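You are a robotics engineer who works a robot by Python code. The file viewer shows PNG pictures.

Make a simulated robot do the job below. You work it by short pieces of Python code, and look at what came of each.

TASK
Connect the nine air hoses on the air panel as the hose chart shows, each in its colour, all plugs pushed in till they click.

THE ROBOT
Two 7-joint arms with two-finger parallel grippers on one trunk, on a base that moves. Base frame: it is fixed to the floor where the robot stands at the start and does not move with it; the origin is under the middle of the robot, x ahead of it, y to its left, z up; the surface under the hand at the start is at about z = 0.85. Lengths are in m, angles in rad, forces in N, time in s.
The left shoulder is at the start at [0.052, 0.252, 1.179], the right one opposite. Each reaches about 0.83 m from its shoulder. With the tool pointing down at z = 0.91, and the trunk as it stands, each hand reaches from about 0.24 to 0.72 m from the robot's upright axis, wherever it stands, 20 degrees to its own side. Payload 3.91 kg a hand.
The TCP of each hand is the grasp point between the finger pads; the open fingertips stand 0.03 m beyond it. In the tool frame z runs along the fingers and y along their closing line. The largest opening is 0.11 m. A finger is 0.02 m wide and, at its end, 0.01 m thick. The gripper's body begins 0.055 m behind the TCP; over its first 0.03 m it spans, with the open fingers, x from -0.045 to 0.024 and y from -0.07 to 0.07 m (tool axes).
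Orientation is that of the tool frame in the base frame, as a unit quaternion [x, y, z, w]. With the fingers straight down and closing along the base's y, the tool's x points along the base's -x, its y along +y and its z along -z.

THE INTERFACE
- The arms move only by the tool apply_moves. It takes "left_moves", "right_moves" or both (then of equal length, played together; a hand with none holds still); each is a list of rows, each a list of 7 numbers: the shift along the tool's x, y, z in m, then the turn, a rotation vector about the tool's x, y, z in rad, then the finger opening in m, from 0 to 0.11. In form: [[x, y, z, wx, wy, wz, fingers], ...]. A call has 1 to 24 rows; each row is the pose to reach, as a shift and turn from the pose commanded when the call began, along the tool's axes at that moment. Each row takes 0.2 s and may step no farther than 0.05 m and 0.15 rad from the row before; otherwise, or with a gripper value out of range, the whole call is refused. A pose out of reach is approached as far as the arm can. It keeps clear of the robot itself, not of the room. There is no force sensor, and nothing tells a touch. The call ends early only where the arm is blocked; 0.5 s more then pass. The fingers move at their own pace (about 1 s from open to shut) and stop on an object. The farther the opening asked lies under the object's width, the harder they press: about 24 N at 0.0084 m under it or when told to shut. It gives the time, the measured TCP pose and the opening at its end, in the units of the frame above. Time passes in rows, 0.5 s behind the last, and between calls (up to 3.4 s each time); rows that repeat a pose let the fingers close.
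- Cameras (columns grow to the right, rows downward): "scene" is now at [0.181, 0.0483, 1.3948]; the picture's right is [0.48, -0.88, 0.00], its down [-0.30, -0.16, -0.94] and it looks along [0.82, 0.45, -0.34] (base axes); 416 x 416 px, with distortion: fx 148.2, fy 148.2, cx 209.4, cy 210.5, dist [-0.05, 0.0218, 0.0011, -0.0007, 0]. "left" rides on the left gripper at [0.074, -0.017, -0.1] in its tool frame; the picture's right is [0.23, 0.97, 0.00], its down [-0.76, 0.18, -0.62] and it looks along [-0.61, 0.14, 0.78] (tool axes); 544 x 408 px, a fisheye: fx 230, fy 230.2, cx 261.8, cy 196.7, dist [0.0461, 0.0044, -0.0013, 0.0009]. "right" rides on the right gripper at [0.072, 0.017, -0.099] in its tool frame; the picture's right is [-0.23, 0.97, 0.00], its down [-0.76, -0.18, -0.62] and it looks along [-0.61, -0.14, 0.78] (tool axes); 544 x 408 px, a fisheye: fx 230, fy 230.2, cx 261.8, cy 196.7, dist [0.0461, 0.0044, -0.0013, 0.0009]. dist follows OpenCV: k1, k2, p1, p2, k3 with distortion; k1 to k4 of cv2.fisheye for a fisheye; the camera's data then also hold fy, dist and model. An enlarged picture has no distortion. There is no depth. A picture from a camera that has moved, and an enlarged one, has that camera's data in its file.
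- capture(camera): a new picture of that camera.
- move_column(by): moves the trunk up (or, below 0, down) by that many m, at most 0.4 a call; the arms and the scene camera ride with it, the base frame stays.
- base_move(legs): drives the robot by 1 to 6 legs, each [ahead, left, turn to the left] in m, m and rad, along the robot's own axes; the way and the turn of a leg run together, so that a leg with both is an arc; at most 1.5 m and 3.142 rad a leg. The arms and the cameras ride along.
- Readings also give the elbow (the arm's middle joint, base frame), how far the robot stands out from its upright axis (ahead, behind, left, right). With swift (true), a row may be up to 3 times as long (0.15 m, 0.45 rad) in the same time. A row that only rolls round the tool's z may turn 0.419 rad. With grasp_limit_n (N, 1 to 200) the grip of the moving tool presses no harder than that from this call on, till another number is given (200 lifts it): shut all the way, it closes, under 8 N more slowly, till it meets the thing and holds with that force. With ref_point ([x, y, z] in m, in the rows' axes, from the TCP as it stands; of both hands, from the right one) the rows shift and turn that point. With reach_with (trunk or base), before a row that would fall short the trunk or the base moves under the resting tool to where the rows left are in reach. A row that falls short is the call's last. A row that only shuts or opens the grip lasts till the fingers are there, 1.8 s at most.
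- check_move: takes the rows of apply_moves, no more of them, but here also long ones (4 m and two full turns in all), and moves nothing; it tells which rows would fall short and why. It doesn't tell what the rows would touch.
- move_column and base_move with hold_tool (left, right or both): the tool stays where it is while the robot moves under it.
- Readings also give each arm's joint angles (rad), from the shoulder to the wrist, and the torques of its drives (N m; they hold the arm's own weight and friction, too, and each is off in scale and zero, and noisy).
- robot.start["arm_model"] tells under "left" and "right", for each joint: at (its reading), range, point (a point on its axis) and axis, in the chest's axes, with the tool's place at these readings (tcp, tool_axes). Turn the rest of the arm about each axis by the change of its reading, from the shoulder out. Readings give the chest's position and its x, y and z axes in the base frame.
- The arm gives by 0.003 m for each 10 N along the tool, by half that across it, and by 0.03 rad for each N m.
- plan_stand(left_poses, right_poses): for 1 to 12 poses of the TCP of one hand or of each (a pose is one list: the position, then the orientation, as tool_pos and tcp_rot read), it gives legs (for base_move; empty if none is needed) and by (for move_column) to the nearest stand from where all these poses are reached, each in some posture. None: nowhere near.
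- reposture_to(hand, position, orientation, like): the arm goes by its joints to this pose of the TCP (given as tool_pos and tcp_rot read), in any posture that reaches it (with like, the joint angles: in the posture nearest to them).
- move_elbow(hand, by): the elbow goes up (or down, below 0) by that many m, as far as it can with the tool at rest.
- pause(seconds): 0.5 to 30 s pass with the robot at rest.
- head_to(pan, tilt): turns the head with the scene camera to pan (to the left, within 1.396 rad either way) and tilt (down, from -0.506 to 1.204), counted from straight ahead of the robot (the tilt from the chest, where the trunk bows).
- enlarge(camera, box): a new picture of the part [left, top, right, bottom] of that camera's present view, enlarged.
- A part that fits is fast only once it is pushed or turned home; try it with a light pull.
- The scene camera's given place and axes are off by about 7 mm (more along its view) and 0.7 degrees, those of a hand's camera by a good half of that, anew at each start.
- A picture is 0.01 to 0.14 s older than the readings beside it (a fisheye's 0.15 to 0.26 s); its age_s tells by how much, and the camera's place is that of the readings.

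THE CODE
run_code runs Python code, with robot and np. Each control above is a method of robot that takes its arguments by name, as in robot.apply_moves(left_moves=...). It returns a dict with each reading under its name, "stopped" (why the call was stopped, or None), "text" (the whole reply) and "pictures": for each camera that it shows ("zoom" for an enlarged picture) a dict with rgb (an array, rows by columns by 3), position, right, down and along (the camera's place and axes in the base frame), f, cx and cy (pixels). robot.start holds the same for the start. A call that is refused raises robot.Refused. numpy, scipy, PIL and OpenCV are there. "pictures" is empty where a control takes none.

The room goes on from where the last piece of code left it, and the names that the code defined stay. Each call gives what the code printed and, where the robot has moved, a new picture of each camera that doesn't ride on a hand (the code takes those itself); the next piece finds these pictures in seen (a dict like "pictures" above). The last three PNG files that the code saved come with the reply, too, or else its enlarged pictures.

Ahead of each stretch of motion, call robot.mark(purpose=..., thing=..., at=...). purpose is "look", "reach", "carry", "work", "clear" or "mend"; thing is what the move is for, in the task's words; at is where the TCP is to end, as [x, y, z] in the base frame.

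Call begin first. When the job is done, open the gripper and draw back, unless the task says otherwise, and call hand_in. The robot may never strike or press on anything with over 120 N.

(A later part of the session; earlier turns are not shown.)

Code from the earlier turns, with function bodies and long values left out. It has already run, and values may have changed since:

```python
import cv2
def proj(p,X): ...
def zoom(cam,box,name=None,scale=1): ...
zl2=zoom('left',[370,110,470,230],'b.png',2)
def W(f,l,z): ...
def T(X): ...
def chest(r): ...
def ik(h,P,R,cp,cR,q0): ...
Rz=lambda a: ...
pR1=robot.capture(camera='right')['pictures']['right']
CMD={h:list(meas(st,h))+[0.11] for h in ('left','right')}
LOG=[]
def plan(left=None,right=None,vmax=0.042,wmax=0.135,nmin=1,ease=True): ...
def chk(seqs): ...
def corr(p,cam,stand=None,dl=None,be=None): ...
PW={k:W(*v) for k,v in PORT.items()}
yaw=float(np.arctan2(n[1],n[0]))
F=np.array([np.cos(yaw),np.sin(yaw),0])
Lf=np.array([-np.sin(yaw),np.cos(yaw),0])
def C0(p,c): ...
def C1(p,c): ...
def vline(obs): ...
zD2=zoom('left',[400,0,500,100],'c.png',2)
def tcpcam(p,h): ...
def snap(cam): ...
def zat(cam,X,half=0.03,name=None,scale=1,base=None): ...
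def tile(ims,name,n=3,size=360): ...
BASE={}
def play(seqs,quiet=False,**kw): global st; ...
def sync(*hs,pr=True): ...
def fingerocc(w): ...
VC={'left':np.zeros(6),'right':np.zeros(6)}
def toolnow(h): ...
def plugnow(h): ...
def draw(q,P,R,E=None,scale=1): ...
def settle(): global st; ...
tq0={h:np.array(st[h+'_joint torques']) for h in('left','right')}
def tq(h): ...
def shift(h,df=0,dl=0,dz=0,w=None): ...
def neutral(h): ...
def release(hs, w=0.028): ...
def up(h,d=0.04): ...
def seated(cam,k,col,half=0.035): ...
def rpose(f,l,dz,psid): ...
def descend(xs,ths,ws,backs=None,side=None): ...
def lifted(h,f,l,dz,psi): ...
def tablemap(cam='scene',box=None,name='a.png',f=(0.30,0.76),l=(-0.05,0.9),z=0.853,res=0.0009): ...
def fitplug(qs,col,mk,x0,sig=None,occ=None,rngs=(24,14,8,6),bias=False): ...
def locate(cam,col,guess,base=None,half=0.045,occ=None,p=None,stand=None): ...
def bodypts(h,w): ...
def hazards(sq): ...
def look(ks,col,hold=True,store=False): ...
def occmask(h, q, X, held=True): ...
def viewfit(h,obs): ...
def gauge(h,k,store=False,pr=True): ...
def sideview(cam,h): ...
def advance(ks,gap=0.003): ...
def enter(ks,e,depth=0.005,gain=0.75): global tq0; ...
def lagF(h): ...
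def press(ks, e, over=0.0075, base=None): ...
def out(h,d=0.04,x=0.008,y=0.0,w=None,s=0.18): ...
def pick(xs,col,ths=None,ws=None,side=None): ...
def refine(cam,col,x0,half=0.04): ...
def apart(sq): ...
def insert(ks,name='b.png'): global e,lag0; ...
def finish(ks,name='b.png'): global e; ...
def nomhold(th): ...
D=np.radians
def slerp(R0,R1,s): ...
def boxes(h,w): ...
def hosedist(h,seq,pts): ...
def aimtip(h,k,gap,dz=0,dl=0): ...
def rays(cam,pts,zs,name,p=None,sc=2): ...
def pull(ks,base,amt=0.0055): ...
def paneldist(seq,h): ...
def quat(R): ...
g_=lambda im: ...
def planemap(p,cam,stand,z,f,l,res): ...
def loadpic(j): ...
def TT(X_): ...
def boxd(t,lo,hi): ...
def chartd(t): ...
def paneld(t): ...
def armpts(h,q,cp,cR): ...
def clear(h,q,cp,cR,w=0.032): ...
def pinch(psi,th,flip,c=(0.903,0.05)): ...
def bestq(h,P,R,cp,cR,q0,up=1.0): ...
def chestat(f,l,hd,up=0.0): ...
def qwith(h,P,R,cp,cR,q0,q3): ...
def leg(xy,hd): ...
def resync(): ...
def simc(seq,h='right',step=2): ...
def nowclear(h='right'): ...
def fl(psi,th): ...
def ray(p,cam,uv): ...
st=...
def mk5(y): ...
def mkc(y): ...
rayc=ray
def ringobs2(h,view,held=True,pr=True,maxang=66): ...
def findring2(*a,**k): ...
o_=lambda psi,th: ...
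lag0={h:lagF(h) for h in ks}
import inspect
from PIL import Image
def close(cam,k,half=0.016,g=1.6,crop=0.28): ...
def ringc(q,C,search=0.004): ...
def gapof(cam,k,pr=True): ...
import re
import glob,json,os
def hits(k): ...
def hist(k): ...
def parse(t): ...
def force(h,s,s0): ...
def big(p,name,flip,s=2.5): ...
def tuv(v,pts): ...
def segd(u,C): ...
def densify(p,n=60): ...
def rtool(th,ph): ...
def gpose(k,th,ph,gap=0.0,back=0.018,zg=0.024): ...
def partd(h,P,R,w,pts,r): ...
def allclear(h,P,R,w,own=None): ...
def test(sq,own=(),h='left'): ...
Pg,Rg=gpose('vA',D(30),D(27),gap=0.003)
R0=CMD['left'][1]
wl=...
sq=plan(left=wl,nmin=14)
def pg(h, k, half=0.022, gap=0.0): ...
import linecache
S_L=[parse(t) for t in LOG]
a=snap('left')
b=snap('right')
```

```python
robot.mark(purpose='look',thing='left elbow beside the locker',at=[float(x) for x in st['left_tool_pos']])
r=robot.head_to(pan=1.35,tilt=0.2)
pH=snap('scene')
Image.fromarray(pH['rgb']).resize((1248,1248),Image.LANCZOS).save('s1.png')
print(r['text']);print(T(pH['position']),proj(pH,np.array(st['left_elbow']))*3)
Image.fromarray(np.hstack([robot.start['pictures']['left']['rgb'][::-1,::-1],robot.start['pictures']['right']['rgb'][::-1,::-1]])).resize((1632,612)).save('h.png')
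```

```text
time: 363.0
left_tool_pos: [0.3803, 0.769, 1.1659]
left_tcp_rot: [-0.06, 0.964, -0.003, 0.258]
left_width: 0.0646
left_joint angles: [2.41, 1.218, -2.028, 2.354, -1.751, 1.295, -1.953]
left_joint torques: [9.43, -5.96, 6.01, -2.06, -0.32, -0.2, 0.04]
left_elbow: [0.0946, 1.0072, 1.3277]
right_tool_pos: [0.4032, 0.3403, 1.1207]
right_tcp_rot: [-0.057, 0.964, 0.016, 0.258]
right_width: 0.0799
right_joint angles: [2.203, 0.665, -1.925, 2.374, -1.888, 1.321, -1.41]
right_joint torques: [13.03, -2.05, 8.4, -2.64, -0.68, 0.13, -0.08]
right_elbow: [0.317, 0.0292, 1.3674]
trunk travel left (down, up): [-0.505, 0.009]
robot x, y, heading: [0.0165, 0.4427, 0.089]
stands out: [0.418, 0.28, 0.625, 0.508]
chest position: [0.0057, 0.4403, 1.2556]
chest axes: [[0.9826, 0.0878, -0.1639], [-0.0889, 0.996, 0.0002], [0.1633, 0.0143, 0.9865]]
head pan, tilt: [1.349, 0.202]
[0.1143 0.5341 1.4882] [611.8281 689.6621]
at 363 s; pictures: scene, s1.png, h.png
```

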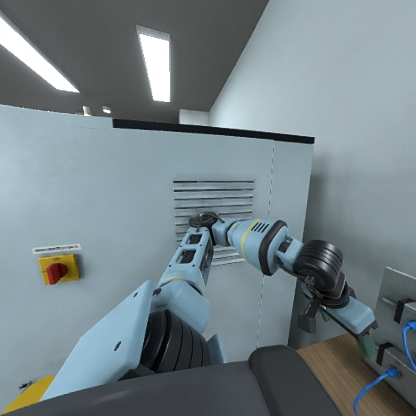

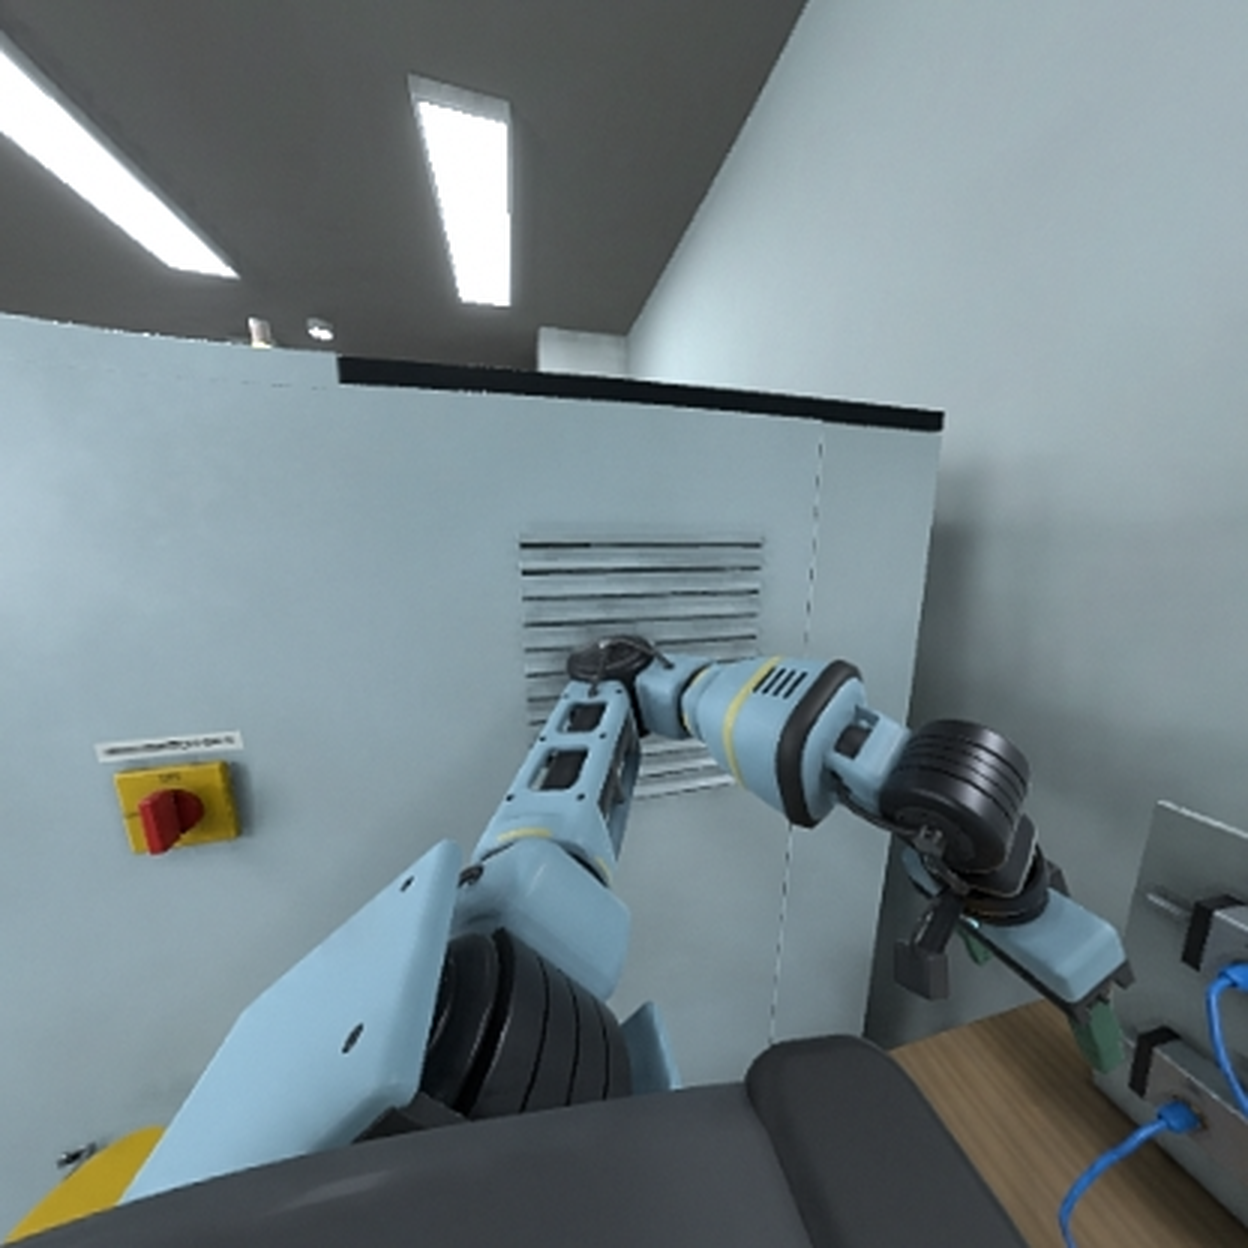

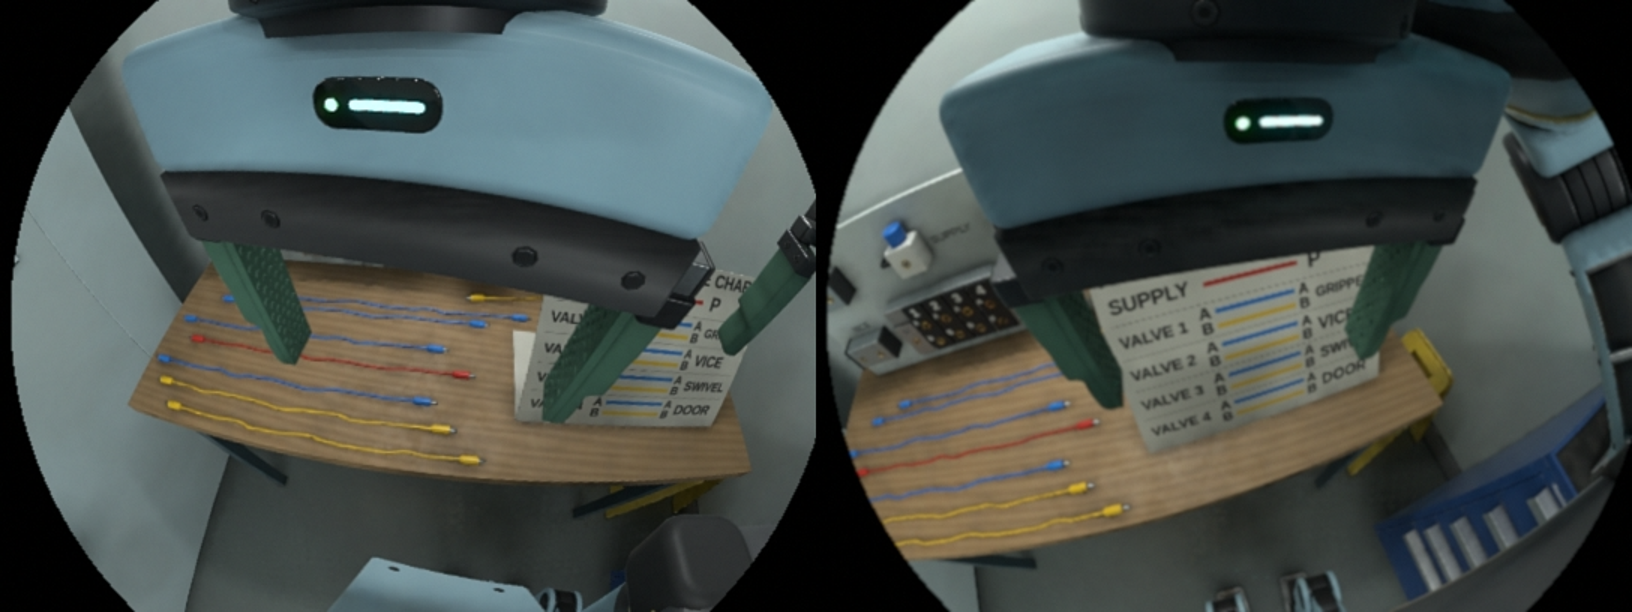

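```python
qH=corr(pH,'scene')
def rayH(u,v): return rayc(pH,'scene',((u+0.5)/3-0.5,(v+0.5)/3-0.5))
o,d=rayH(943,412);s=(1.0286-o@Lf)/(d@Lf);X=o+s*d;print('corner',T(X));zt=X[2]
for uv in [(640,384),(340,354),(150,333),(10,316)]:
    o,d=rayH(*uv);print(uv,T(o+d*(zt-o[2])/d[2]).round(3))
o,d=rayH(812,560);print('seam',T(o+d*(1.0606-o@Lf)/(d@Lf)))
for uv in [(520,540),(763,540),(735,785),(170,815)]:
    o,d=rayH(*uv);n=Lf+0.178*F;print(uv,T(o+d*((1.0286+0.178*0.6786)-o@n)/(d@n)).round(3))
zoom('scene',[175,185,245,255],'a.png',2)
def emargin(E): t=T(E);return 0.988-0.178*(t[0]-0.21)-t[1]
cp,cR=chest(st);q0=np.array(st['left_joint angles'])
for f_,l_,z_,th,ph in [(0.468,0.719,1.165,30,0),(0.50,0.69,1.16,30,0),(0.55,0.70,1.12,30,0),(0.58,0.74,1.07,30,0),(0.58,0.74,1.07,30,15),(0.58,0.74,1.07,20,15),(0.61,0.755,1.04,30,10),(0.61,0.755,1.04,30,20),(0.63,0.755,1.02,30,20),(0.63,0.78,1.12,30,0),(0.63,0.78,1.12,30,15),(0.65,0.77,1.10,30,15),(0.65,0.77,1.15,30,15),(0.65,0.77,1.05,30,20),(0.66,0.765,1.08,25,20)]:
    P=W(f_,l_,z_);R=rtool(D(th),D(ph));q,e_=ik('left',P,R,cp,cR,q0);E=armpts('left',q,cp,cR)[0][6]
    print((f_,l_,z_,th,ph),T(E).round(3),'margin %.3f'%emargin(E),allclear('left',P,R,0.025),paneldist([(P,R,0.025)],'left'),q.round(2))
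```

```text
corner [0.6708 1.0286 1.662 ]
(640, 384) [0.253 1.04  1.662]
(340, 354) [-0.04   1.026  1.662]
(150, 333) [-0.177  1.022  1.662]
(10, 316) [-0.261  1.029  1.662]
seam [0.5055 1.0606 1.4654]
(520, 540) [0.118 1.128 1.492]
(763, 540) [0.435 1.072 1.492]
(735, 785) [0.413 1.076 1.132]
(170, 815) [-0.377  1.217  1.119]
(0.468, 0.719, 1.165, 30, 0) [0.215 0.984 1.334] margin 0.003 (np.float64(127.6), 'hdA', 4) [213] [ 2.41  1.2  -2.03  2.36 -1.77  1.32 -1.94]
(0.5, 0.69, 1.16, 30, 0) [0.254 0.958 1.351] margin 0.022 (np.float64(94.3), 'hdA', 4) [181] [ 2.35  1.05 -2.03  2.26 -1.78  1.27 -1.88]
(0.55, 0.7, 1.12, 30, 0) [0.277 0.947 1.337] margin 0.029 (np.float64(32.6), 'hdA', 4) [131] [ 2.23  0.99 -2.07  2.09 -1.87  1.15 -1.94]
(0.58, 0.74, 1.07, 30, 0) [0.277 0.954 1.313] margin 0.022 (np.float64(42.0), 'hdA', 2) [101] [ 2.13  1.03 -2.12  1.97 -1.94  1.01 -2.05]
(0.58, 0.74, 1.07, 30, 15) [0.252 0.973 1.297] margin 0.007 (np.float64(40.1), 'hdA', 2) [101] [ 2.09  1.13 -2.09  1.94 -1.77  0.81 -2.15]
(0.58, 0.74, 1.07, 20, 15) [0.268 0.963 1.299] margin 0.015 (np.float64(40.9), 'hdA', 2) [103] [ 2.06  1.08 -2.02  1.81 -1.51  0.95 -2.35]
(0.61, 0.755, 1.04, 30, 10) [0.277 0.958 1.291] margin 0.018 (np.float64(25.7), 'hdA', 0) [71] [ 2.02  1.05 -2.1   1.8  -1.81  0.79 -2.19]
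(0.61, 0.755, 1.04, 30, 20) [0.264 0.968 1.28 ] margin 0.010 (np.float64(36.8), 'hdA', 0) [71] [ 1.98  1.1  -2.06  1.77 -1.63  0.67 -2.32]
(0.63, 0.755, 1.02, 30, 20) [0.281 0.957 1.271] margin 0.018 (np.float64(27.3), 'hdA', 0) [51] [ 1.9   1.05 -2.03  1.67 -1.6   0.63 -2.37]
(0.63, 0.78, 1.12, 30, 0) [0.28  0.949 1.324] margin 0.027 (np.float64(48.8), 'hdA', 2) [51] [ 2.17  1.   -2.06  1.73 -1.74  1.03 -2.33]
(0.63, 0.78, 1.12, 30, 15) [0.263 0.965 1.306] margin 0.013 (np.float64(47.0), 'hdA', 2) [51] [ 2.1   1.09 -1.98  1.68 -1.52  0.9  -2.45]
(0.65, 0.77, 1.1, 30, 15) [0.283 0.952 1.3  ] margin 0.023 (np.float64(36.1), 'dA', 2) [31] [ 2.04  1.02 -1.97  1.61 -1.53  0.85 -2.45]
(0.65, 0.77, 1.15, 30, 15) [0.279 0.951 1.315] margin 0.024 (np.float64(31.1), 'dA', 4) [31] [ 2.11  1.02 -1.93  1.59 -1.47  0.96 -2.48]
(0.65, 0.77, 1.05, 30, 20) [0.284 0.955 1.275] margin 0.020 (np.float64(33.8), 'hdA', 0) [31] [ 1.91  1.04 -1.97  1.58 -1.49  0.71 -2.5 ]
(0.66, 0.765, 1.08, 25, 20) [0.298 0.943 1.283] margin 0.030 (np.float64(37.4), 'dA', 2) [23] [ 1.92  0.98 -1.88  1.47 -1.36  0.88 -2.61]
at 363 s; pictures: a.png
```

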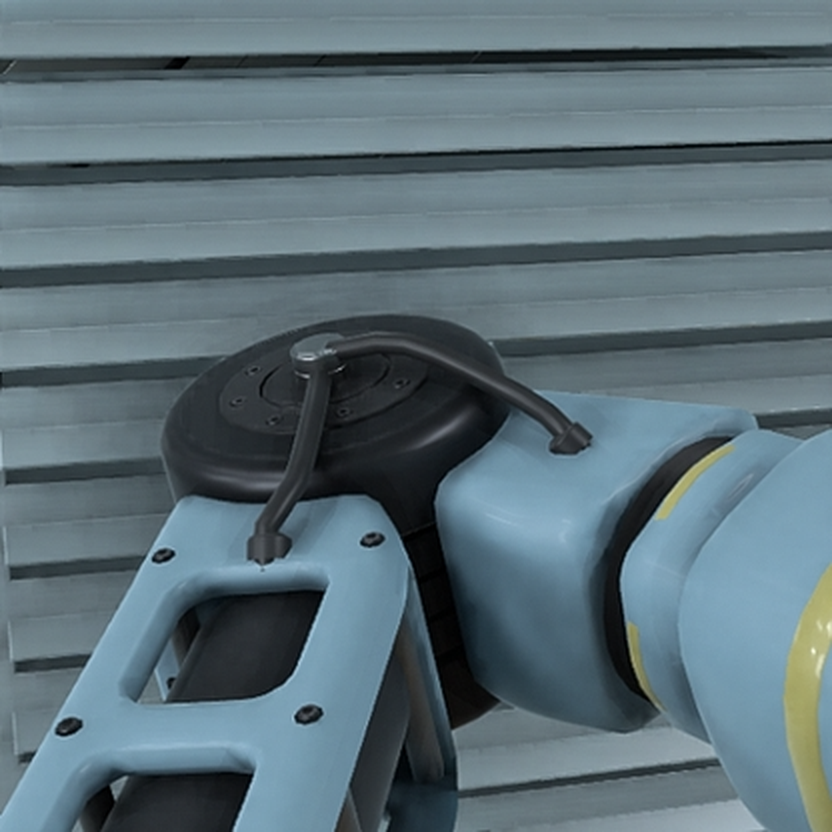

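```python
sync('left');R0=CMD['left'][1]
Pg,Rg=gpose('vA',D(28),D(27),gap=0.003)
wl=[(W(0.478,0.695,1.162),R0,0.06,0.13),(W(0.545,0.703,1.118),rtool(D(27),0),0.045,0.33),(W(0.59,0.742,1.063),rtool(D(25),D(4)),0.032,0.52),(W(0.632,0.75,1.02),rtool(D(26),D(19)),0.026,0.68),(Pg-Rg[:,2]*0.026-F*0.007,Rg,0.025,0.82),(Pg,Rg,0.025,1.0)]
sq=plan(left=wl,nmin=15)
test(sq,('vA',));chk(sq);
```

```text
left cam-tcp [0.4678 0.7187 1.1644] vs aim mm [0.  0.  0.1] mrad [-0.2 -0.2  0.4] | vs true [ 0.2 -0.8 -0.6] [-1.6  3.1 -2.3]
0 [0.468 0.709 1.164] 0.04 (np.float64(123.7), 'hdA', 4) own 262.5 panel 213 arm-hose 244 elbowL 0.982 [ 2.4   1.18 -2.03  2.36 -1.76  1.29 -1.92] 0.0
1 [0.472 0.699 1.163] 0.055 (np.float64(118.4), 'hdA', 4) own 258.8 panel 209 arm-hose 240 elbowL 0.975 [ 2.39  1.14 -2.02  2.35 -1.76  1.28 -1.88] 0.0
2 [0.48  0.695 1.161] 0.06 (np.float64(111.0), 'hdA', 4) own 252.1 panel 202 arm-hose 232 elbowL 0.970 [ 2.37  1.11 -2.02  2.32 -1.76  1.27 -1.88] 0.0
3 [0.498 0.695 1.152] 0.057 (np.float64(90.6), 'hdA', 4) own 233.0 panel 184 arm-hose 212 elbowL 0.963 [ 2.34  1.07 -2.04  2.25 -1.77  1.24 -1.91] 0.0
4 [0.525 0.699 1.134] 0.05 (np.float64(58.3), 'hdA', 4) own 201.9 panel 157 arm-hose 180 elbowL 0.954 [ 2.28  1.03 -2.06  2.16 -1.79  1.2  -1.95] 0.0
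5 [0.549 0.705 1.114] 0.044 (np.float64(29.7), 'hdA', 4) own 171.7 panel 134 arm-hose 150 elbowL 0.947 [ 2.23  0.99 -2.08  2.06 -1.8   1.15 -2.  ] 0.0
6 [0.567 0.722 1.092] 0.038 (np.float64(25.3), 'hdA', 2) own 143.7 panel 115 arm-hose 124 elbowL 0.950 [ 2.17  1.01 -2.08  1.98 -1.8   1.08 -2.07] 0.0
7 [0.585 0.74  1.069] 0.033 (np.float64(35.7), 'hdA', 2) own 114.3 panel 98 arm-hose 102 elbowL 0.951 [ 2.11  1.01 -2.09  1.88 -1.78  1.   -2.16] 0.0
8 [0.605 0.747 1.047] 0.029 (np.float64(23.5), 'hdA', 0) own 86.1 panel 78 arm-hose 85 elbowL 0.952 [ 2.03  1.02 -2.07  1.78 -1.7   0.87 -2.26] 0.0
9 [0.626 0.75  1.026] 0.026 (np.float64(17.3), 'hdA', 0) own 59.7 panel 57 arm-hose 75 elbowL 0.950 [ 1.93  1.01 -2.03  1.66 -1.57  0.74 -2.39] 0.0
10 [0.642 0.748 1.009] 0.025 (np.float64(25.3), 'hdA', 0) own 38.2 panel 40 arm-hose 69 elbowL 0.945 [ 1.84  0.99 -1.99  1.57 -1.46  0.66 -2.5 ] 0.0
11 [0.655 0.743 0.995] 0.025 (np.float64(27.6), 'hvA', 3) own 21.0 panel 27 arm-hose 66 elbowL 0.940 [ 1.77  0.97 -1.94  1.49 -1.36  0.59 -2.59] 0.0
12 [0.664 0.739 0.986] 0.025 (np.float64(25.4), 'hvA', 3) own 10.3 panel 18 arm-hose 63 elbowL 0.934 [ 1.73  0.94 -1.92  1.44 -1.32  0.57 -2.64] 0.0
13 [0.67  0.736 0.978] 0.025 (np.float64(27.3), 'hvA', 3) own 5.1 panel 12 arm-hose 59 elbowL 0.927 [ 1.7   0.91 -1.91  1.4  -1.3   0.56 -2.66] 0.0
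14 [0.675 0.733 0.974] 0.025 (np.float64(28.6), 'hvA', 3) own 5.1 panel 7 arm-hose 57 elbowL 0.923 [ 1.69  0.89 -1.91  1.38 -1.29  0.56 -2.67] 0.0
15 [0.678 0.731 0.971] 0.025 (np.float64(28.8), 'vB', 4) own 5.7 panel 4 arm-hose 55 elbowL 0.920 [ 1.68  0.88 -1.9   1.36 -1.29  0.56 -2.67] 0.0
16 rows: every row is in reach
at 363 s; pictures: scene
```

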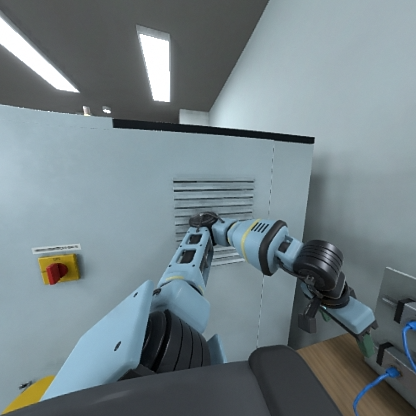

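```python
CMD['left'][2]=0.064
wl=[(W(0.478,0.695,1.162),R0,0.056,0.13),(W(0.543,0.705,1.118),rtool(D(27),0),0.04,0.33),(W(0.588,0.746,1.063),rtool(D(25),D(5)),0.03,0.52),(W(0.632,0.753,1.02),rtool(D(26),D(21)),0.026,0.68),(Pg-Rg[:,2]*0.026-F*0.007,Rg,0.025,0.82),(Pg,Rg,0.025,1.0)]
sq=plan(left=wl,nmin=15)
robot.mark(purpose='mend',thing='blue plug at VICE A',at=[float(x) for x in Pg])
play(sq)
if not st['stopped']:
    st=robot.head_to(pan=0.0,tilt=0.45)
sync('left')
tile([pg('left','vA',gap=0.003),BASE['left']['rgb'][::-1,::-1][:,68:476]],'a.png',2,600)
zoom('scene',[95,170,345,360],'b.png',2);
```

```text
t 366.4 stopped: None
left tcp [0.678  0.7324 0.9708] w 0.0248 elbow [0.324 0.919 1.233] q [ 1.71  0.88 -1.93  1.36 -1.27  0.55 -2.68] 
right tcp [0.4401 0.291  1.1207] w 0.0799 elbow [ 0.318 -0.008  1.367] q [ 2.2   0.66 -1.92  2.38 -1.89  1.32 -1.41] {'elbow': np.float64(0.352), 'fore': np.float64(0.312), 'hand': np.float64(0.241)}
left cam-tcp [0.6774 0.7321 0.9726] vs aim mm [-0.4  1.3  1.9] mrad [ 3.1  1.5 -3.4] | vs true [-0.7 -0.3  0.6] [ 1.5  4.6 -5.7]
at 368 s; pictures: scene, a.png, b.png
```

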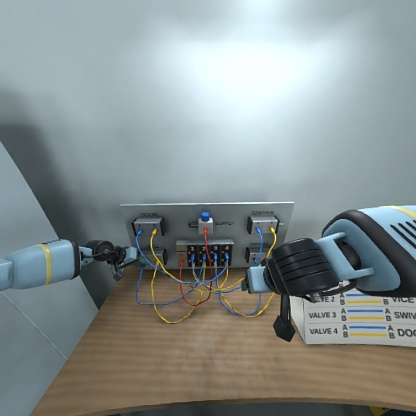

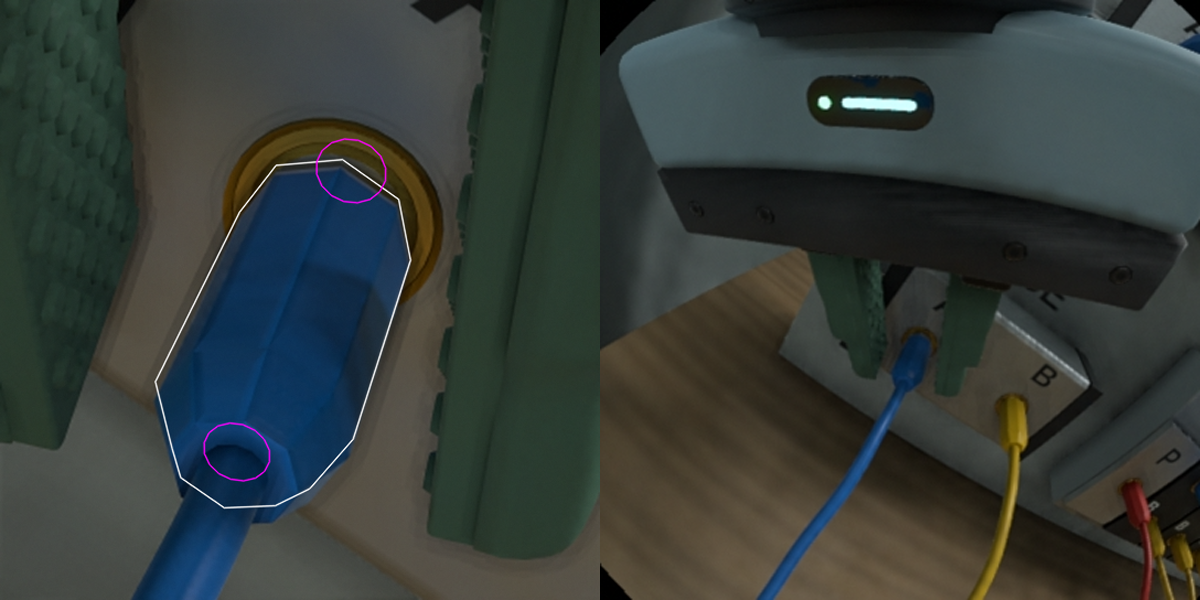

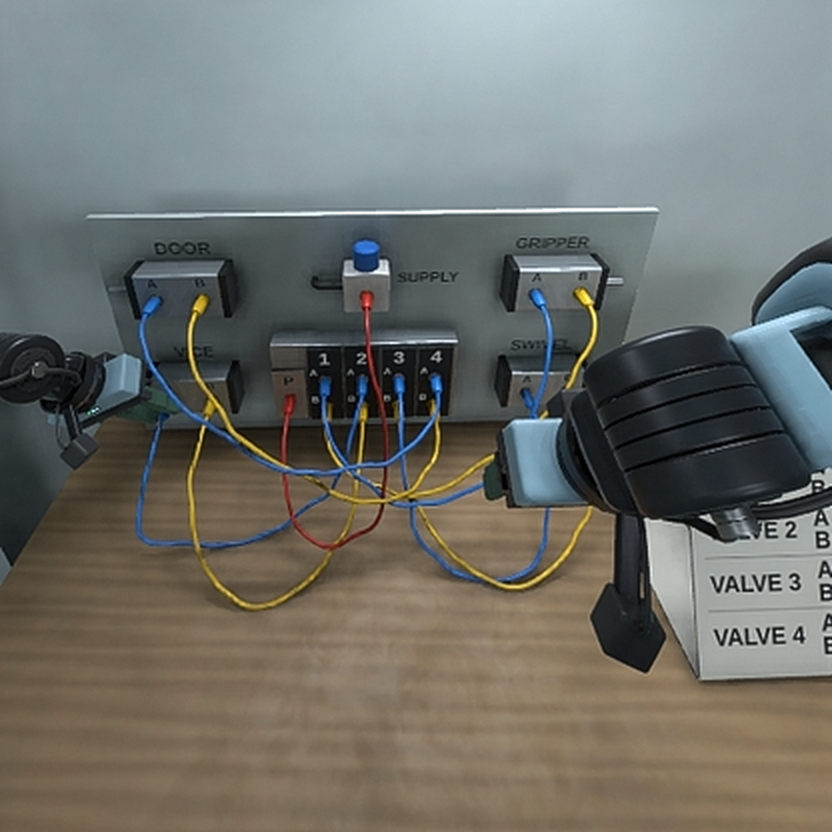

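```python
def intl(k,gap,h='left'):
    P,R=toolnow(h);return R.T@(PW[k]-F*(gap+0.018)-P),R.T@F
VC['left']=np.zeros(6)
t,d=intl('vA',0.0035);print((t*1000).round(2),d.round(3))
def closeup(k,h='left',half=0.022):
    p=zat(h,PW[k]-F*0.010,half,base=BASE[h]);return np.clip(p['rgb'][::-1,::-1]*1.5,0,255).astype(np.uint8)
def seat(k,gap,over=0.009,h='left'):
    global tq0,s0_,lag0
    t,d=intl(k,gap,h);P,R,w=CMD[h];ims=[closeup(k)]
    tq0={a:np.array(st[a+'_joint torques']) for a in('left','right')};s0_=st;lag0={h:lagF(h)};f0=tcpcam(BASE[h],h)[0]@F
    assert abs(t[1])<0.003
    Pc=P+R[:,1]*t[1]
    n=int(np.ceil((gap+over)/0.003))
    play({h:[(Pc,R,0.017),(Pc,R,0.0)]+[(Pc+F*(gap+over)*(i+1)/n,R,0.0) for i in range(n)]},quiet=True);settle();sync(h,pr=False)
    print(k,'stopped',st['stopped'],'width',st[h+'_width'],'force',force(h,st,s0_),'went mm %.2f'%((tcpcam(BASE[h],h)[0]@F-f0)*1000),'lag %.1f'%((lagF(h)-lag0[h])*1000))
    return ims+[closeup(k)]
robot.mark(purpose='mend',thing='press the blue plug at VICE A home',at=[float(x) for x in CMD['left'][0]+F*0.004])
ims=seat('vA',0.004,0.010)
tile(ims,'a.png',2,600)
```

```text
[ 1.11 -0.36 25.97] [-0.884  0.002  0.467]
vA stopped None width 0.0126 force [23.7 -1.4 -3.6] went mm 3.59 lag 10.4
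at 371 s; pictures: scene, a.png
```

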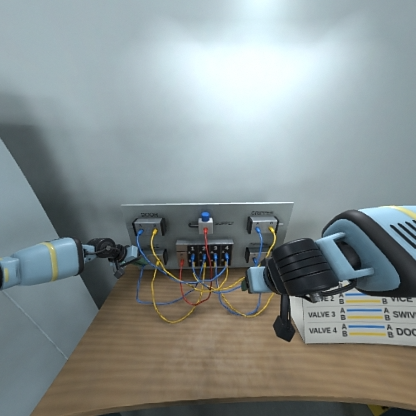

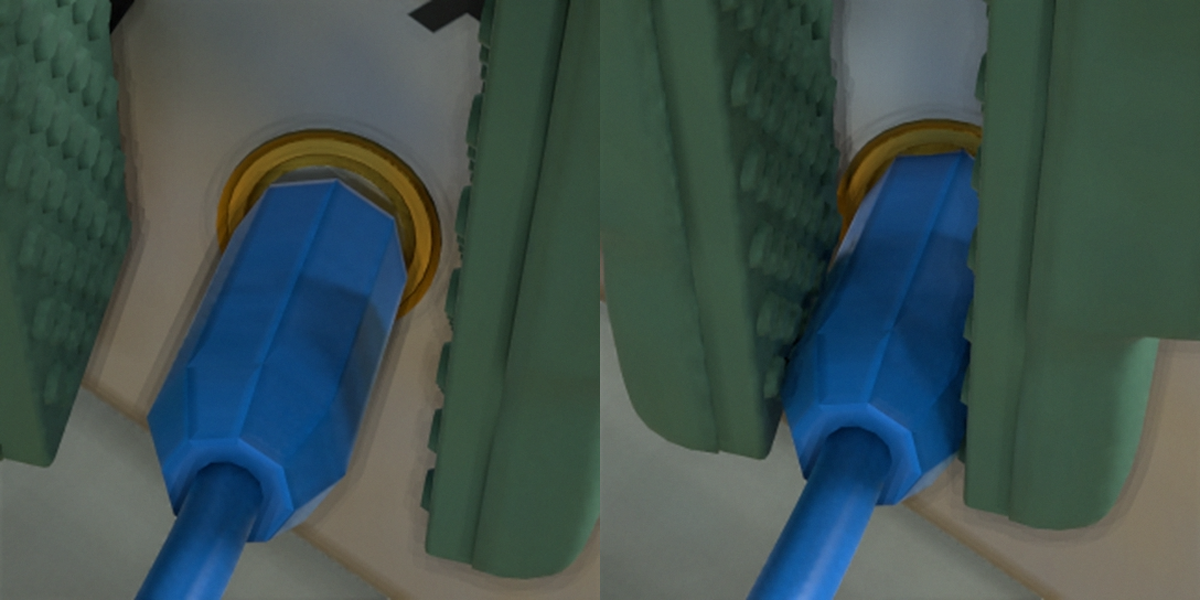

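```python
fz=sorted(glob.glob('pics/*_zoom.json'),key=lambda s:int(re.search(r'(\d+)_',s).group(1)))
def near(k,lo=0.555,hi=0.58):
    ims=[];last=None
    for j in fz:
        n=int(re.search(r'(\d+)_',j).group(1))
        d=json.load(open(j));d={a:(np.array(v) if isinstance(v,list) else v) for a,v in d.items()}
        z=(PW[k]-d['position'])@d['along']
        if z<0.03 or np.linalg.norm(PW[k]-d['position'])>0.168: continue
        uv=proj(d,PW[k]-F*0.002);s=d['f']/z/1000
        if not(150<uv[0]<400 and 150<uv[1]<400): continue
        key=tuple(np.round(d['position'],4))
        if last==key: continue
        last=key
        im=np.array(Image.open(j[:-4]+'png').convert('RGB'));r=s*13
        M=np.array([[300/(2*r),0,150-uv[0]*300/(2*r)],[0,300/(2*r),150-uv[1]*300/(2*r)]])
        c=cv2.warpAffine(im,M,(300,300),flags=cv2.INTER_CUBIC)[::-1,::-1]
        c=np.ascontiguousarray(np.clip(c*1.6,0,255).astype(np.uint8));cv2.putText(c,'%s %d F%.4f'%(k,n,T(d['position'])[0]),(4,20),0,0.6,(255,255,255),2);ims.append(c)
    return ims
a=near('vA')+near('dA')[-3:]+near('dB')[-3:]+near('P')[-3:]+near('1A')[-4:]+near('vB')[-3:]
tile(a,'hv.png',5,320)
BASE['right']=snap('right')
tile([close('right','vA',crop=0.2),close('scene','vA',g=1.2,crop=0.2)],'a.png',2,500)
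```

```text
at 371 s; pictures: hv.png, a.png
```

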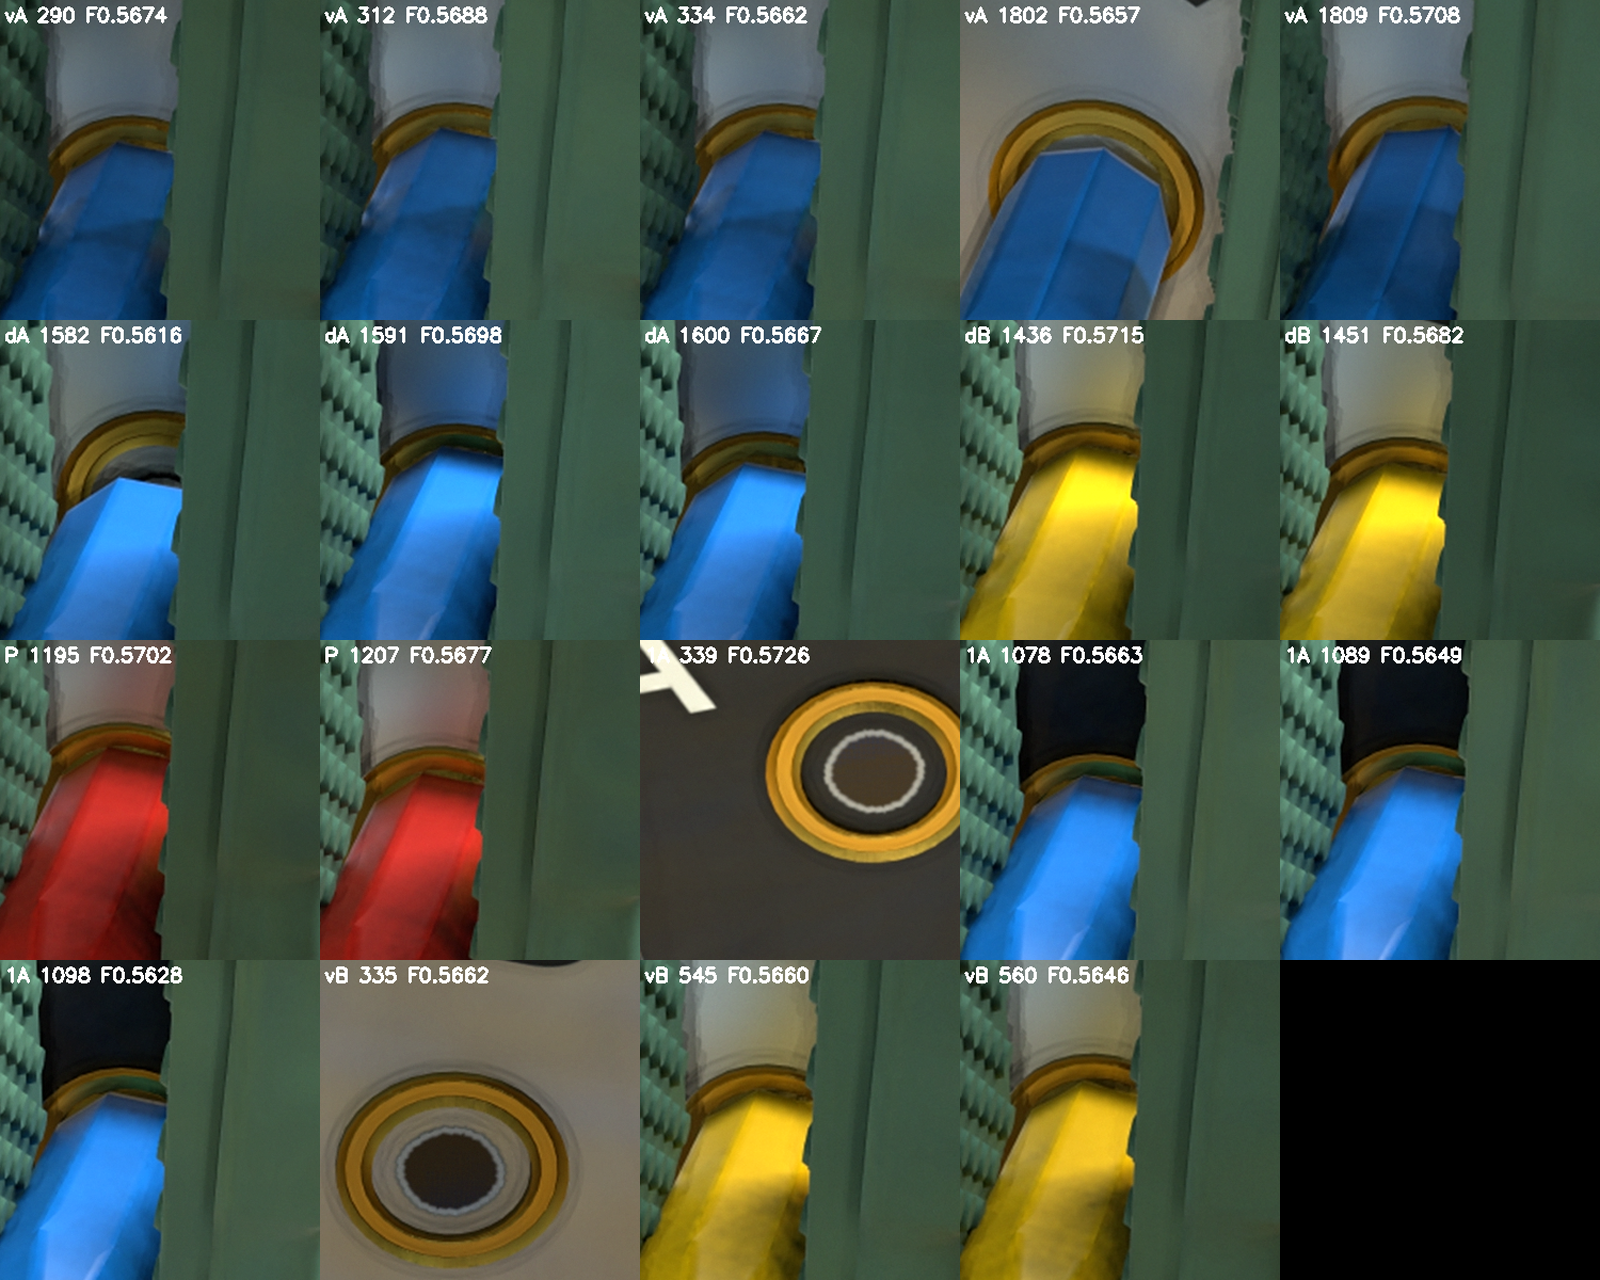

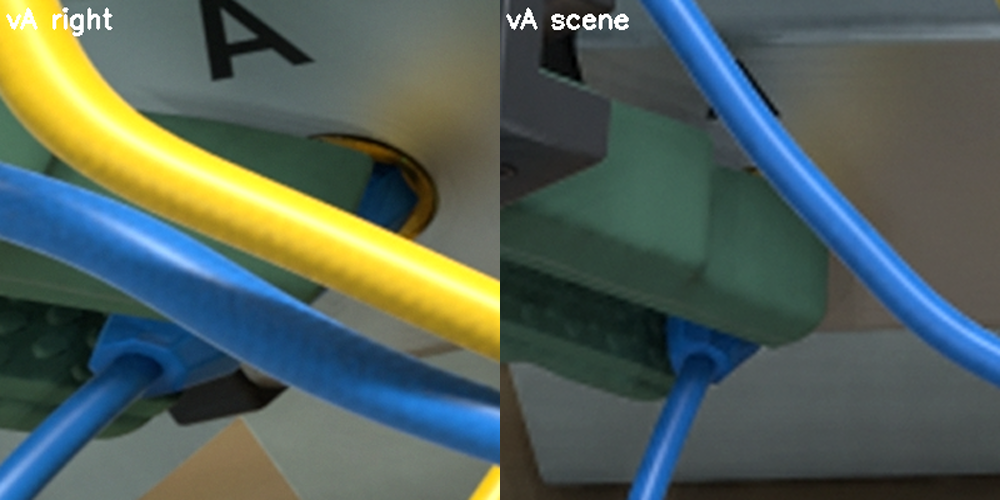

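```python
def tug(k,amt=0.0045,h='left'):
    f0=tcpcam(BASE[h],h)[0]@F;ims=[closeup(k,half=0.015)]
    play(plan(**{h:[shift(h,-(lagF(h)-lag0[h])-amt)]},vmax=0.006),quiet=True);settle();sync(h,pr=False)
    print(k,'stopped',st['stopped'],'force',force(h,st,s0_),'went mm %.2f'%((tcpcam(BASE[h],h)[0]@F-f0)*1000),'lag %.1f'%((lagF(h)-lag0[h])*1000))
    return ims+[closeup(k,half=0.015)]
robot.mark(purpose='work',thing='light pull on the blue plug at VICE A',at=[float(x) for x in CMD['left'][0]])
tile(tug('vA',0.005),'a.png',2,600)
tile([close('right','vA',crop=0.2)],'b.png',1,500)
```

```text
vA stopped None force [-5.4 -2.4  1.2] went mm -0.43 lag -4.6
at 373 s; pictures: scene, a.png, b.png
```

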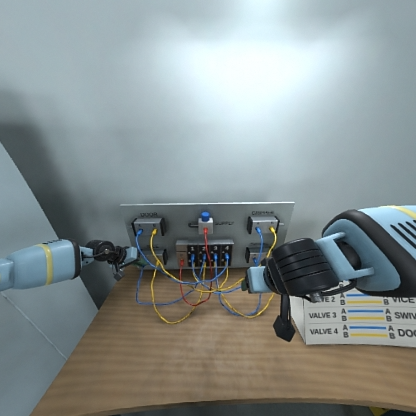

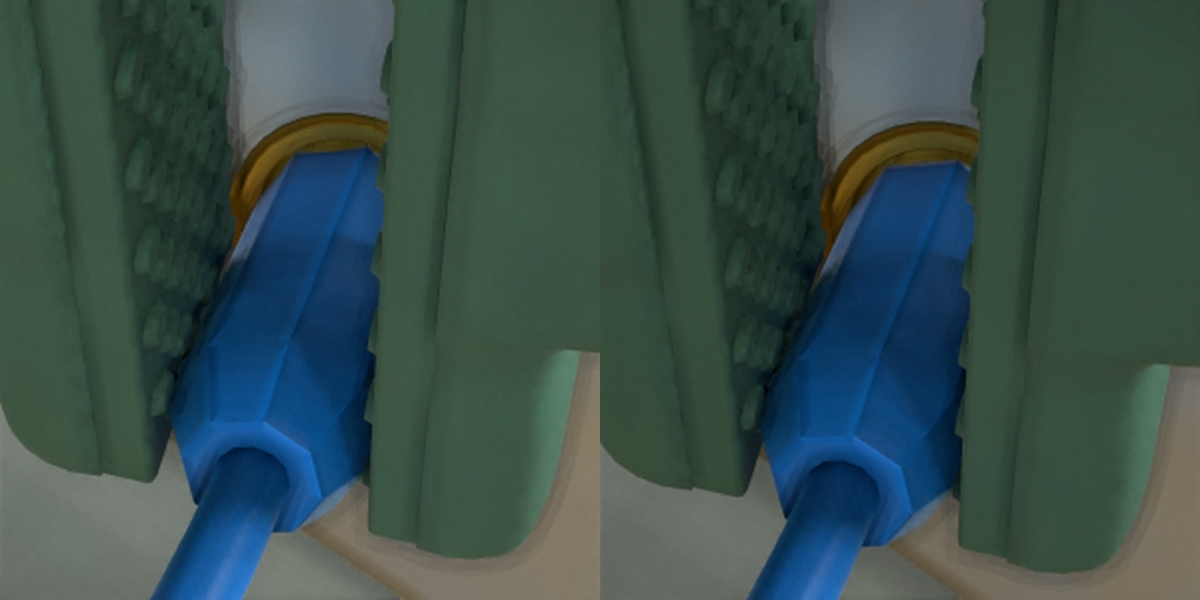

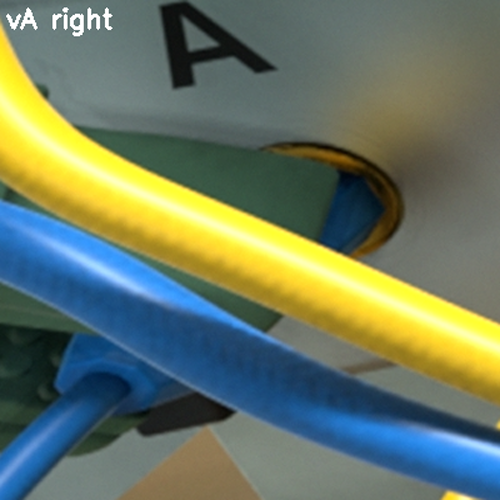

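```python
robot.mark(purpose='clear',thing='blue plug at VICE A',at=[float(x) for x in CMD['left'][0]])
release(['left'],0.025);sync('left',pr=False);BASE['right']=snap('right')
print(st['left_width'])
ims=[closeup('vA',half=0.015),close('right','vA',crop=0.2),close('scene','vA',g=1.2,crop=0.2)]
for cam in ('left','right','scene'):
    try: ims.append(gapof(cam,'vA')[1])
    except Exception as ex: print(cam,ex)
tile([np.ascontiguousarray(i) for i in ims],'a.png',3,500)
```

```text
0.0247
left vA gap -0.39 mm tilt [ 0.035 -0.061 -0.037] ring 0.82 [-0.  -0.4 -0.3] n 102 med 0.34
right vA gap -0.09 mm tilt [ 0.   -0.   -0.56] ring 0.31 [-0.   2.7 -3.9] n 18 med 0.95
scene vA gap -0.49 mm tilt [ 0.048 -0.     0.001] ring 0.06 [-0.  5. -1.] n 7 med 0.14
at 374 s; pictures: scene, a.png
```

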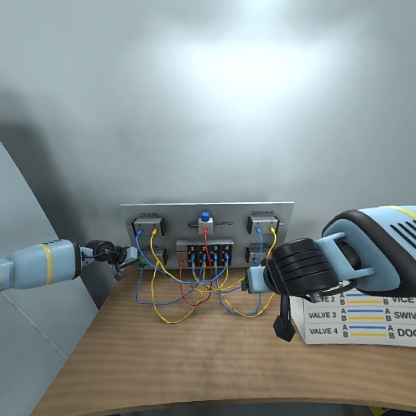

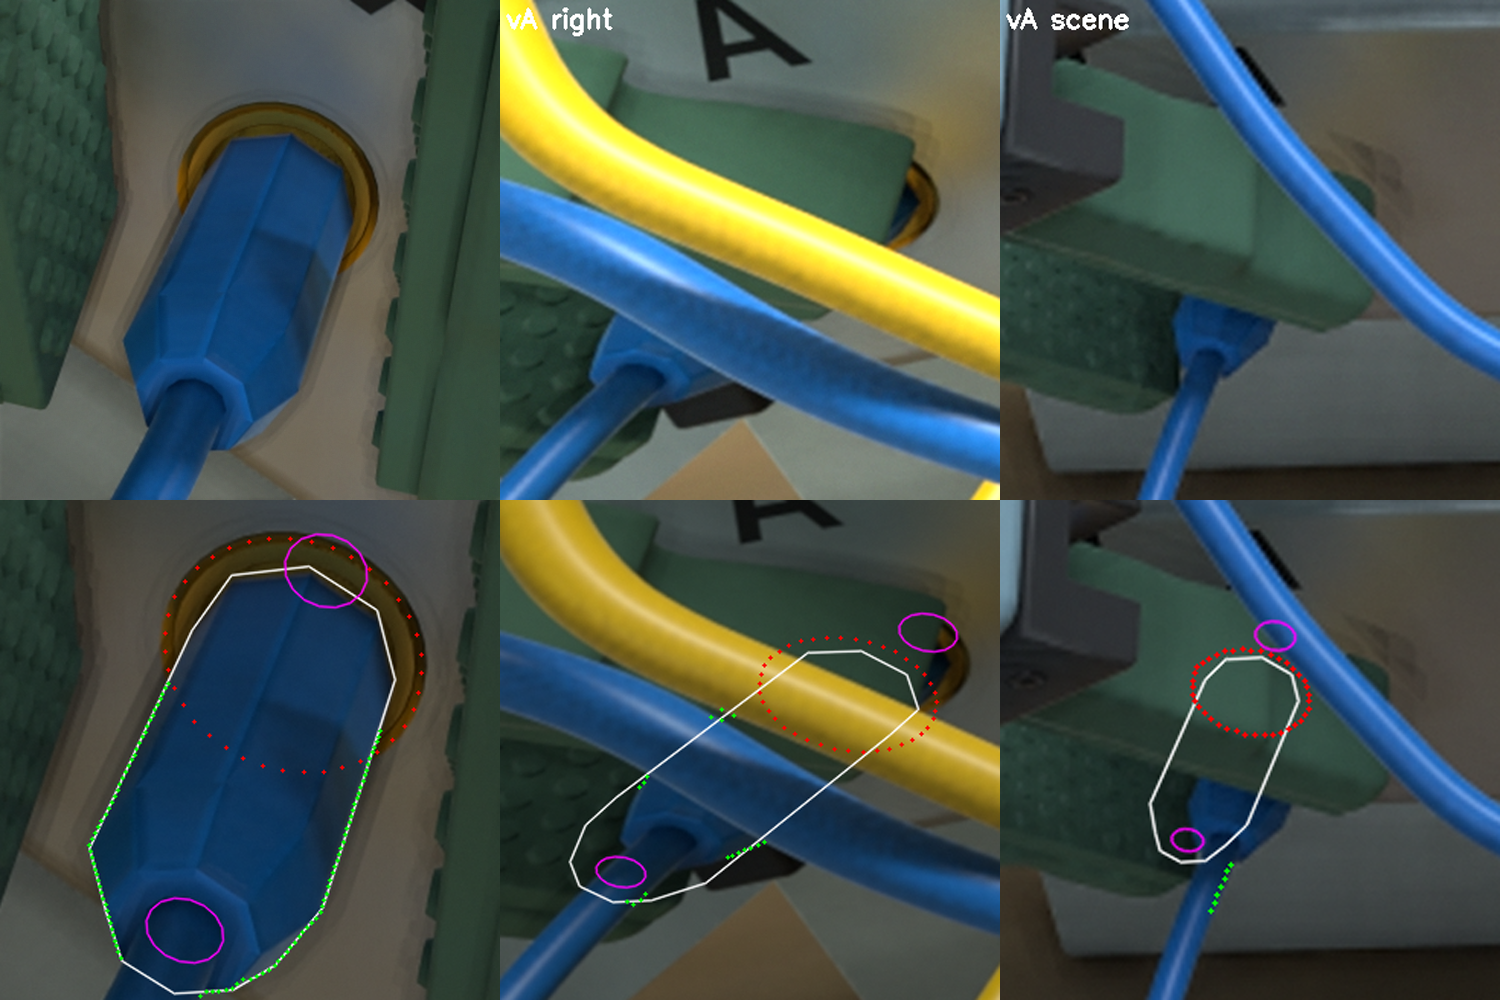

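```python
P0,R0,_=CMD['left']
Pg,Rg=gpose('dA',D(28),D(8),gap=0.001)
wl=[(P0-R0[:,2]*0.026-F*0.007,R0,0.025,0.15),(W(0.645,0.762,1.035),rtool(D(26),D(21)),0.025,0.32),(W(0.645,0.772,1.10),rtool(D(25),D(13)),0.025,0.48),(W(0.648,0.76,1.17),rtool(D(26),D(9)),0.025,0.65),(W(0.655,0.722,1.188),Rg,0.025,0.77),(Pg-Rg[:,2]*0.022-F*0.004,Rg,0.025,0.87),(Pg,Rg,0.025,1.0)]
sq=plan(left=wl,nmin=17)
test(sq,('vA','dA'));chk(sq);
```

```text
0 [0.673 0.732 0.976] 0.025 (np.float64(27.1), 'hvA', 3) own 4.6 panel 9 arm-hose 55 elbowL 0.924 [ 1.72  0.9  -1.94  1.4  -1.31  0.55 -2.64] 0.0
1 [0.667 0.735 0.981] 0.025 (np.float64(25.1), 'hvA', 3) own 6.0 panel 15 arm-hose 58 elbowL 0.930 [ 1.74  0.92 -1.95  1.44 -1.32  0.55 -2.62] 0.0
2 [0.661 0.739 0.989] 0.025 (np.float64(25.1), 'hvA', 3) own 13.2 panel 21 arm-hose 63 elbowL 0.936 [ 1.76  0.95 -1.95  1.47 -1.33  0.56 -2.61] 0.0
3 [0.655 0.745 1.   ] 0.025 (np.float64(30.9), 'hdA', 0) own 25.6 panel 27 arm-hose 67 elbowL 0.941 [ 1.8   0.97 -1.97  1.5  -1.36  0.6  -2.58] 0.0
4 [0.648 0.754 1.015] 0.025 (np.float64(29.9), 'hdA', 0) own 42.4 panel 34 arm-hose 75 elbowL 0.947 [ 1.85  1.   -1.98  1.54 -1.38  0.66 -2.57] 0.0
5 [0.645 0.762 1.035] 0.025 (np.float64(27.8), 'hdA', 0) own 62.2 panel 38 arm-hose 83 elbowL 0.950 [ 1.9   1.01 -1.98  1.55 -1.4   0.73 -2.56] 0.0
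6 [0.645 0.768 1.061] 0.025 (np.float64(32.9), 'hdA', 0) own 37.5 panel 38 arm-hose 92 elbowL 0.949 [ 1.97  1.01 -1.99  1.56 -1.43  0.82 -2.54] 0.0
7 [0.645 0.772 1.093] 0.025 (np.float64(44.9), 'hdA', 2) own 43.5 panel 38 arm-hose 108 elbowL 0.947 [ 2.05  1.   -1.99  1.57 -1.45  0.92 -2.52] 0.0
8 [0.645 0.77  1.126] 0.025 (np.float64(36.9), 'hdA', 2) own 32.6 panel 38 arm-hose 127 elbowL 0.944 [ 2.11  0.98 -1.98  1.57 -1.45  1.   -2.5 ] 0.0
9 [0.647 0.764 1.158] 0.025 (np.float64(35.9), 'hdA', 4) own 30.5 panel 36 arm-hose 147 elbowL 0.938 [ 2.17  0.96 -1.97  1.56 -1.45  1.07 -2.49] 0.0
10 [0.649 0.752 1.177] 0.025 (np.float64(37.4), 'hdA', 4) own 34.3 panel 34 arm-hose 157 elbowL 0.931 [ 2.2   0.92 -1.96  1.56 -1.46  1.1  -2.45] 0.0
11 [0.653 0.727 1.187] 0.025 (np.float64(39.6), 'hdA', 4) own 36.1 panel 29 arm-hose 157 elbowL 0.918 [ 2.21  0.87 -1.96  1.57 -1.48  1.1  -2.39] 0.0
12 [0.659 0.717 1.18 ] 0.025 (np.float64(34.1), 'hdA', 4) own 27.9 panel 23 arm-hose 147 elbowL 0.912 [ 2.2   0.84 -1.96  1.56 -1.5   1.08 -2.37] 0.0
13 [0.665 0.714 1.162] 0.025 (np.float64(24.3), 'hdA', 4) own 11.8 panel 17 arm-hose 128 elbowL 0.908 [ 2.16  0.83 -1.97  1.55 -1.52  1.04 -2.36] 0.0
14 [0.671 0.713 1.153] 0.025 (np.float64(24.7), 'hdA', 4) own 6.1 panel 11 arm-hose 118 elbowL 0.904 [ 2.14  0.82 -1.98  1.53 -1.52  1.03 -2.36] 0.0
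15 [0.675 0.712 1.147] 0.025 (np.float64(25.9), 'hdA', 2) own 5.7 panel 7 arm-hose 110 elbowL 0.901 [ 2.13  0.8  -1.98  1.51 -1.53  1.01 -2.37] 0.0
16 [0.68  0.711 1.143] 0.025 (np.float64(27.4), 'dB', 2) own 5.7 panel 3 arm-hose 105 elbowL 0.899 [ 2.12  0.79 -1.98  1.49 -1.52  1.   -2.37] 0.0
17 rows: every row is in reach
at 374 s; pictures: scene
```

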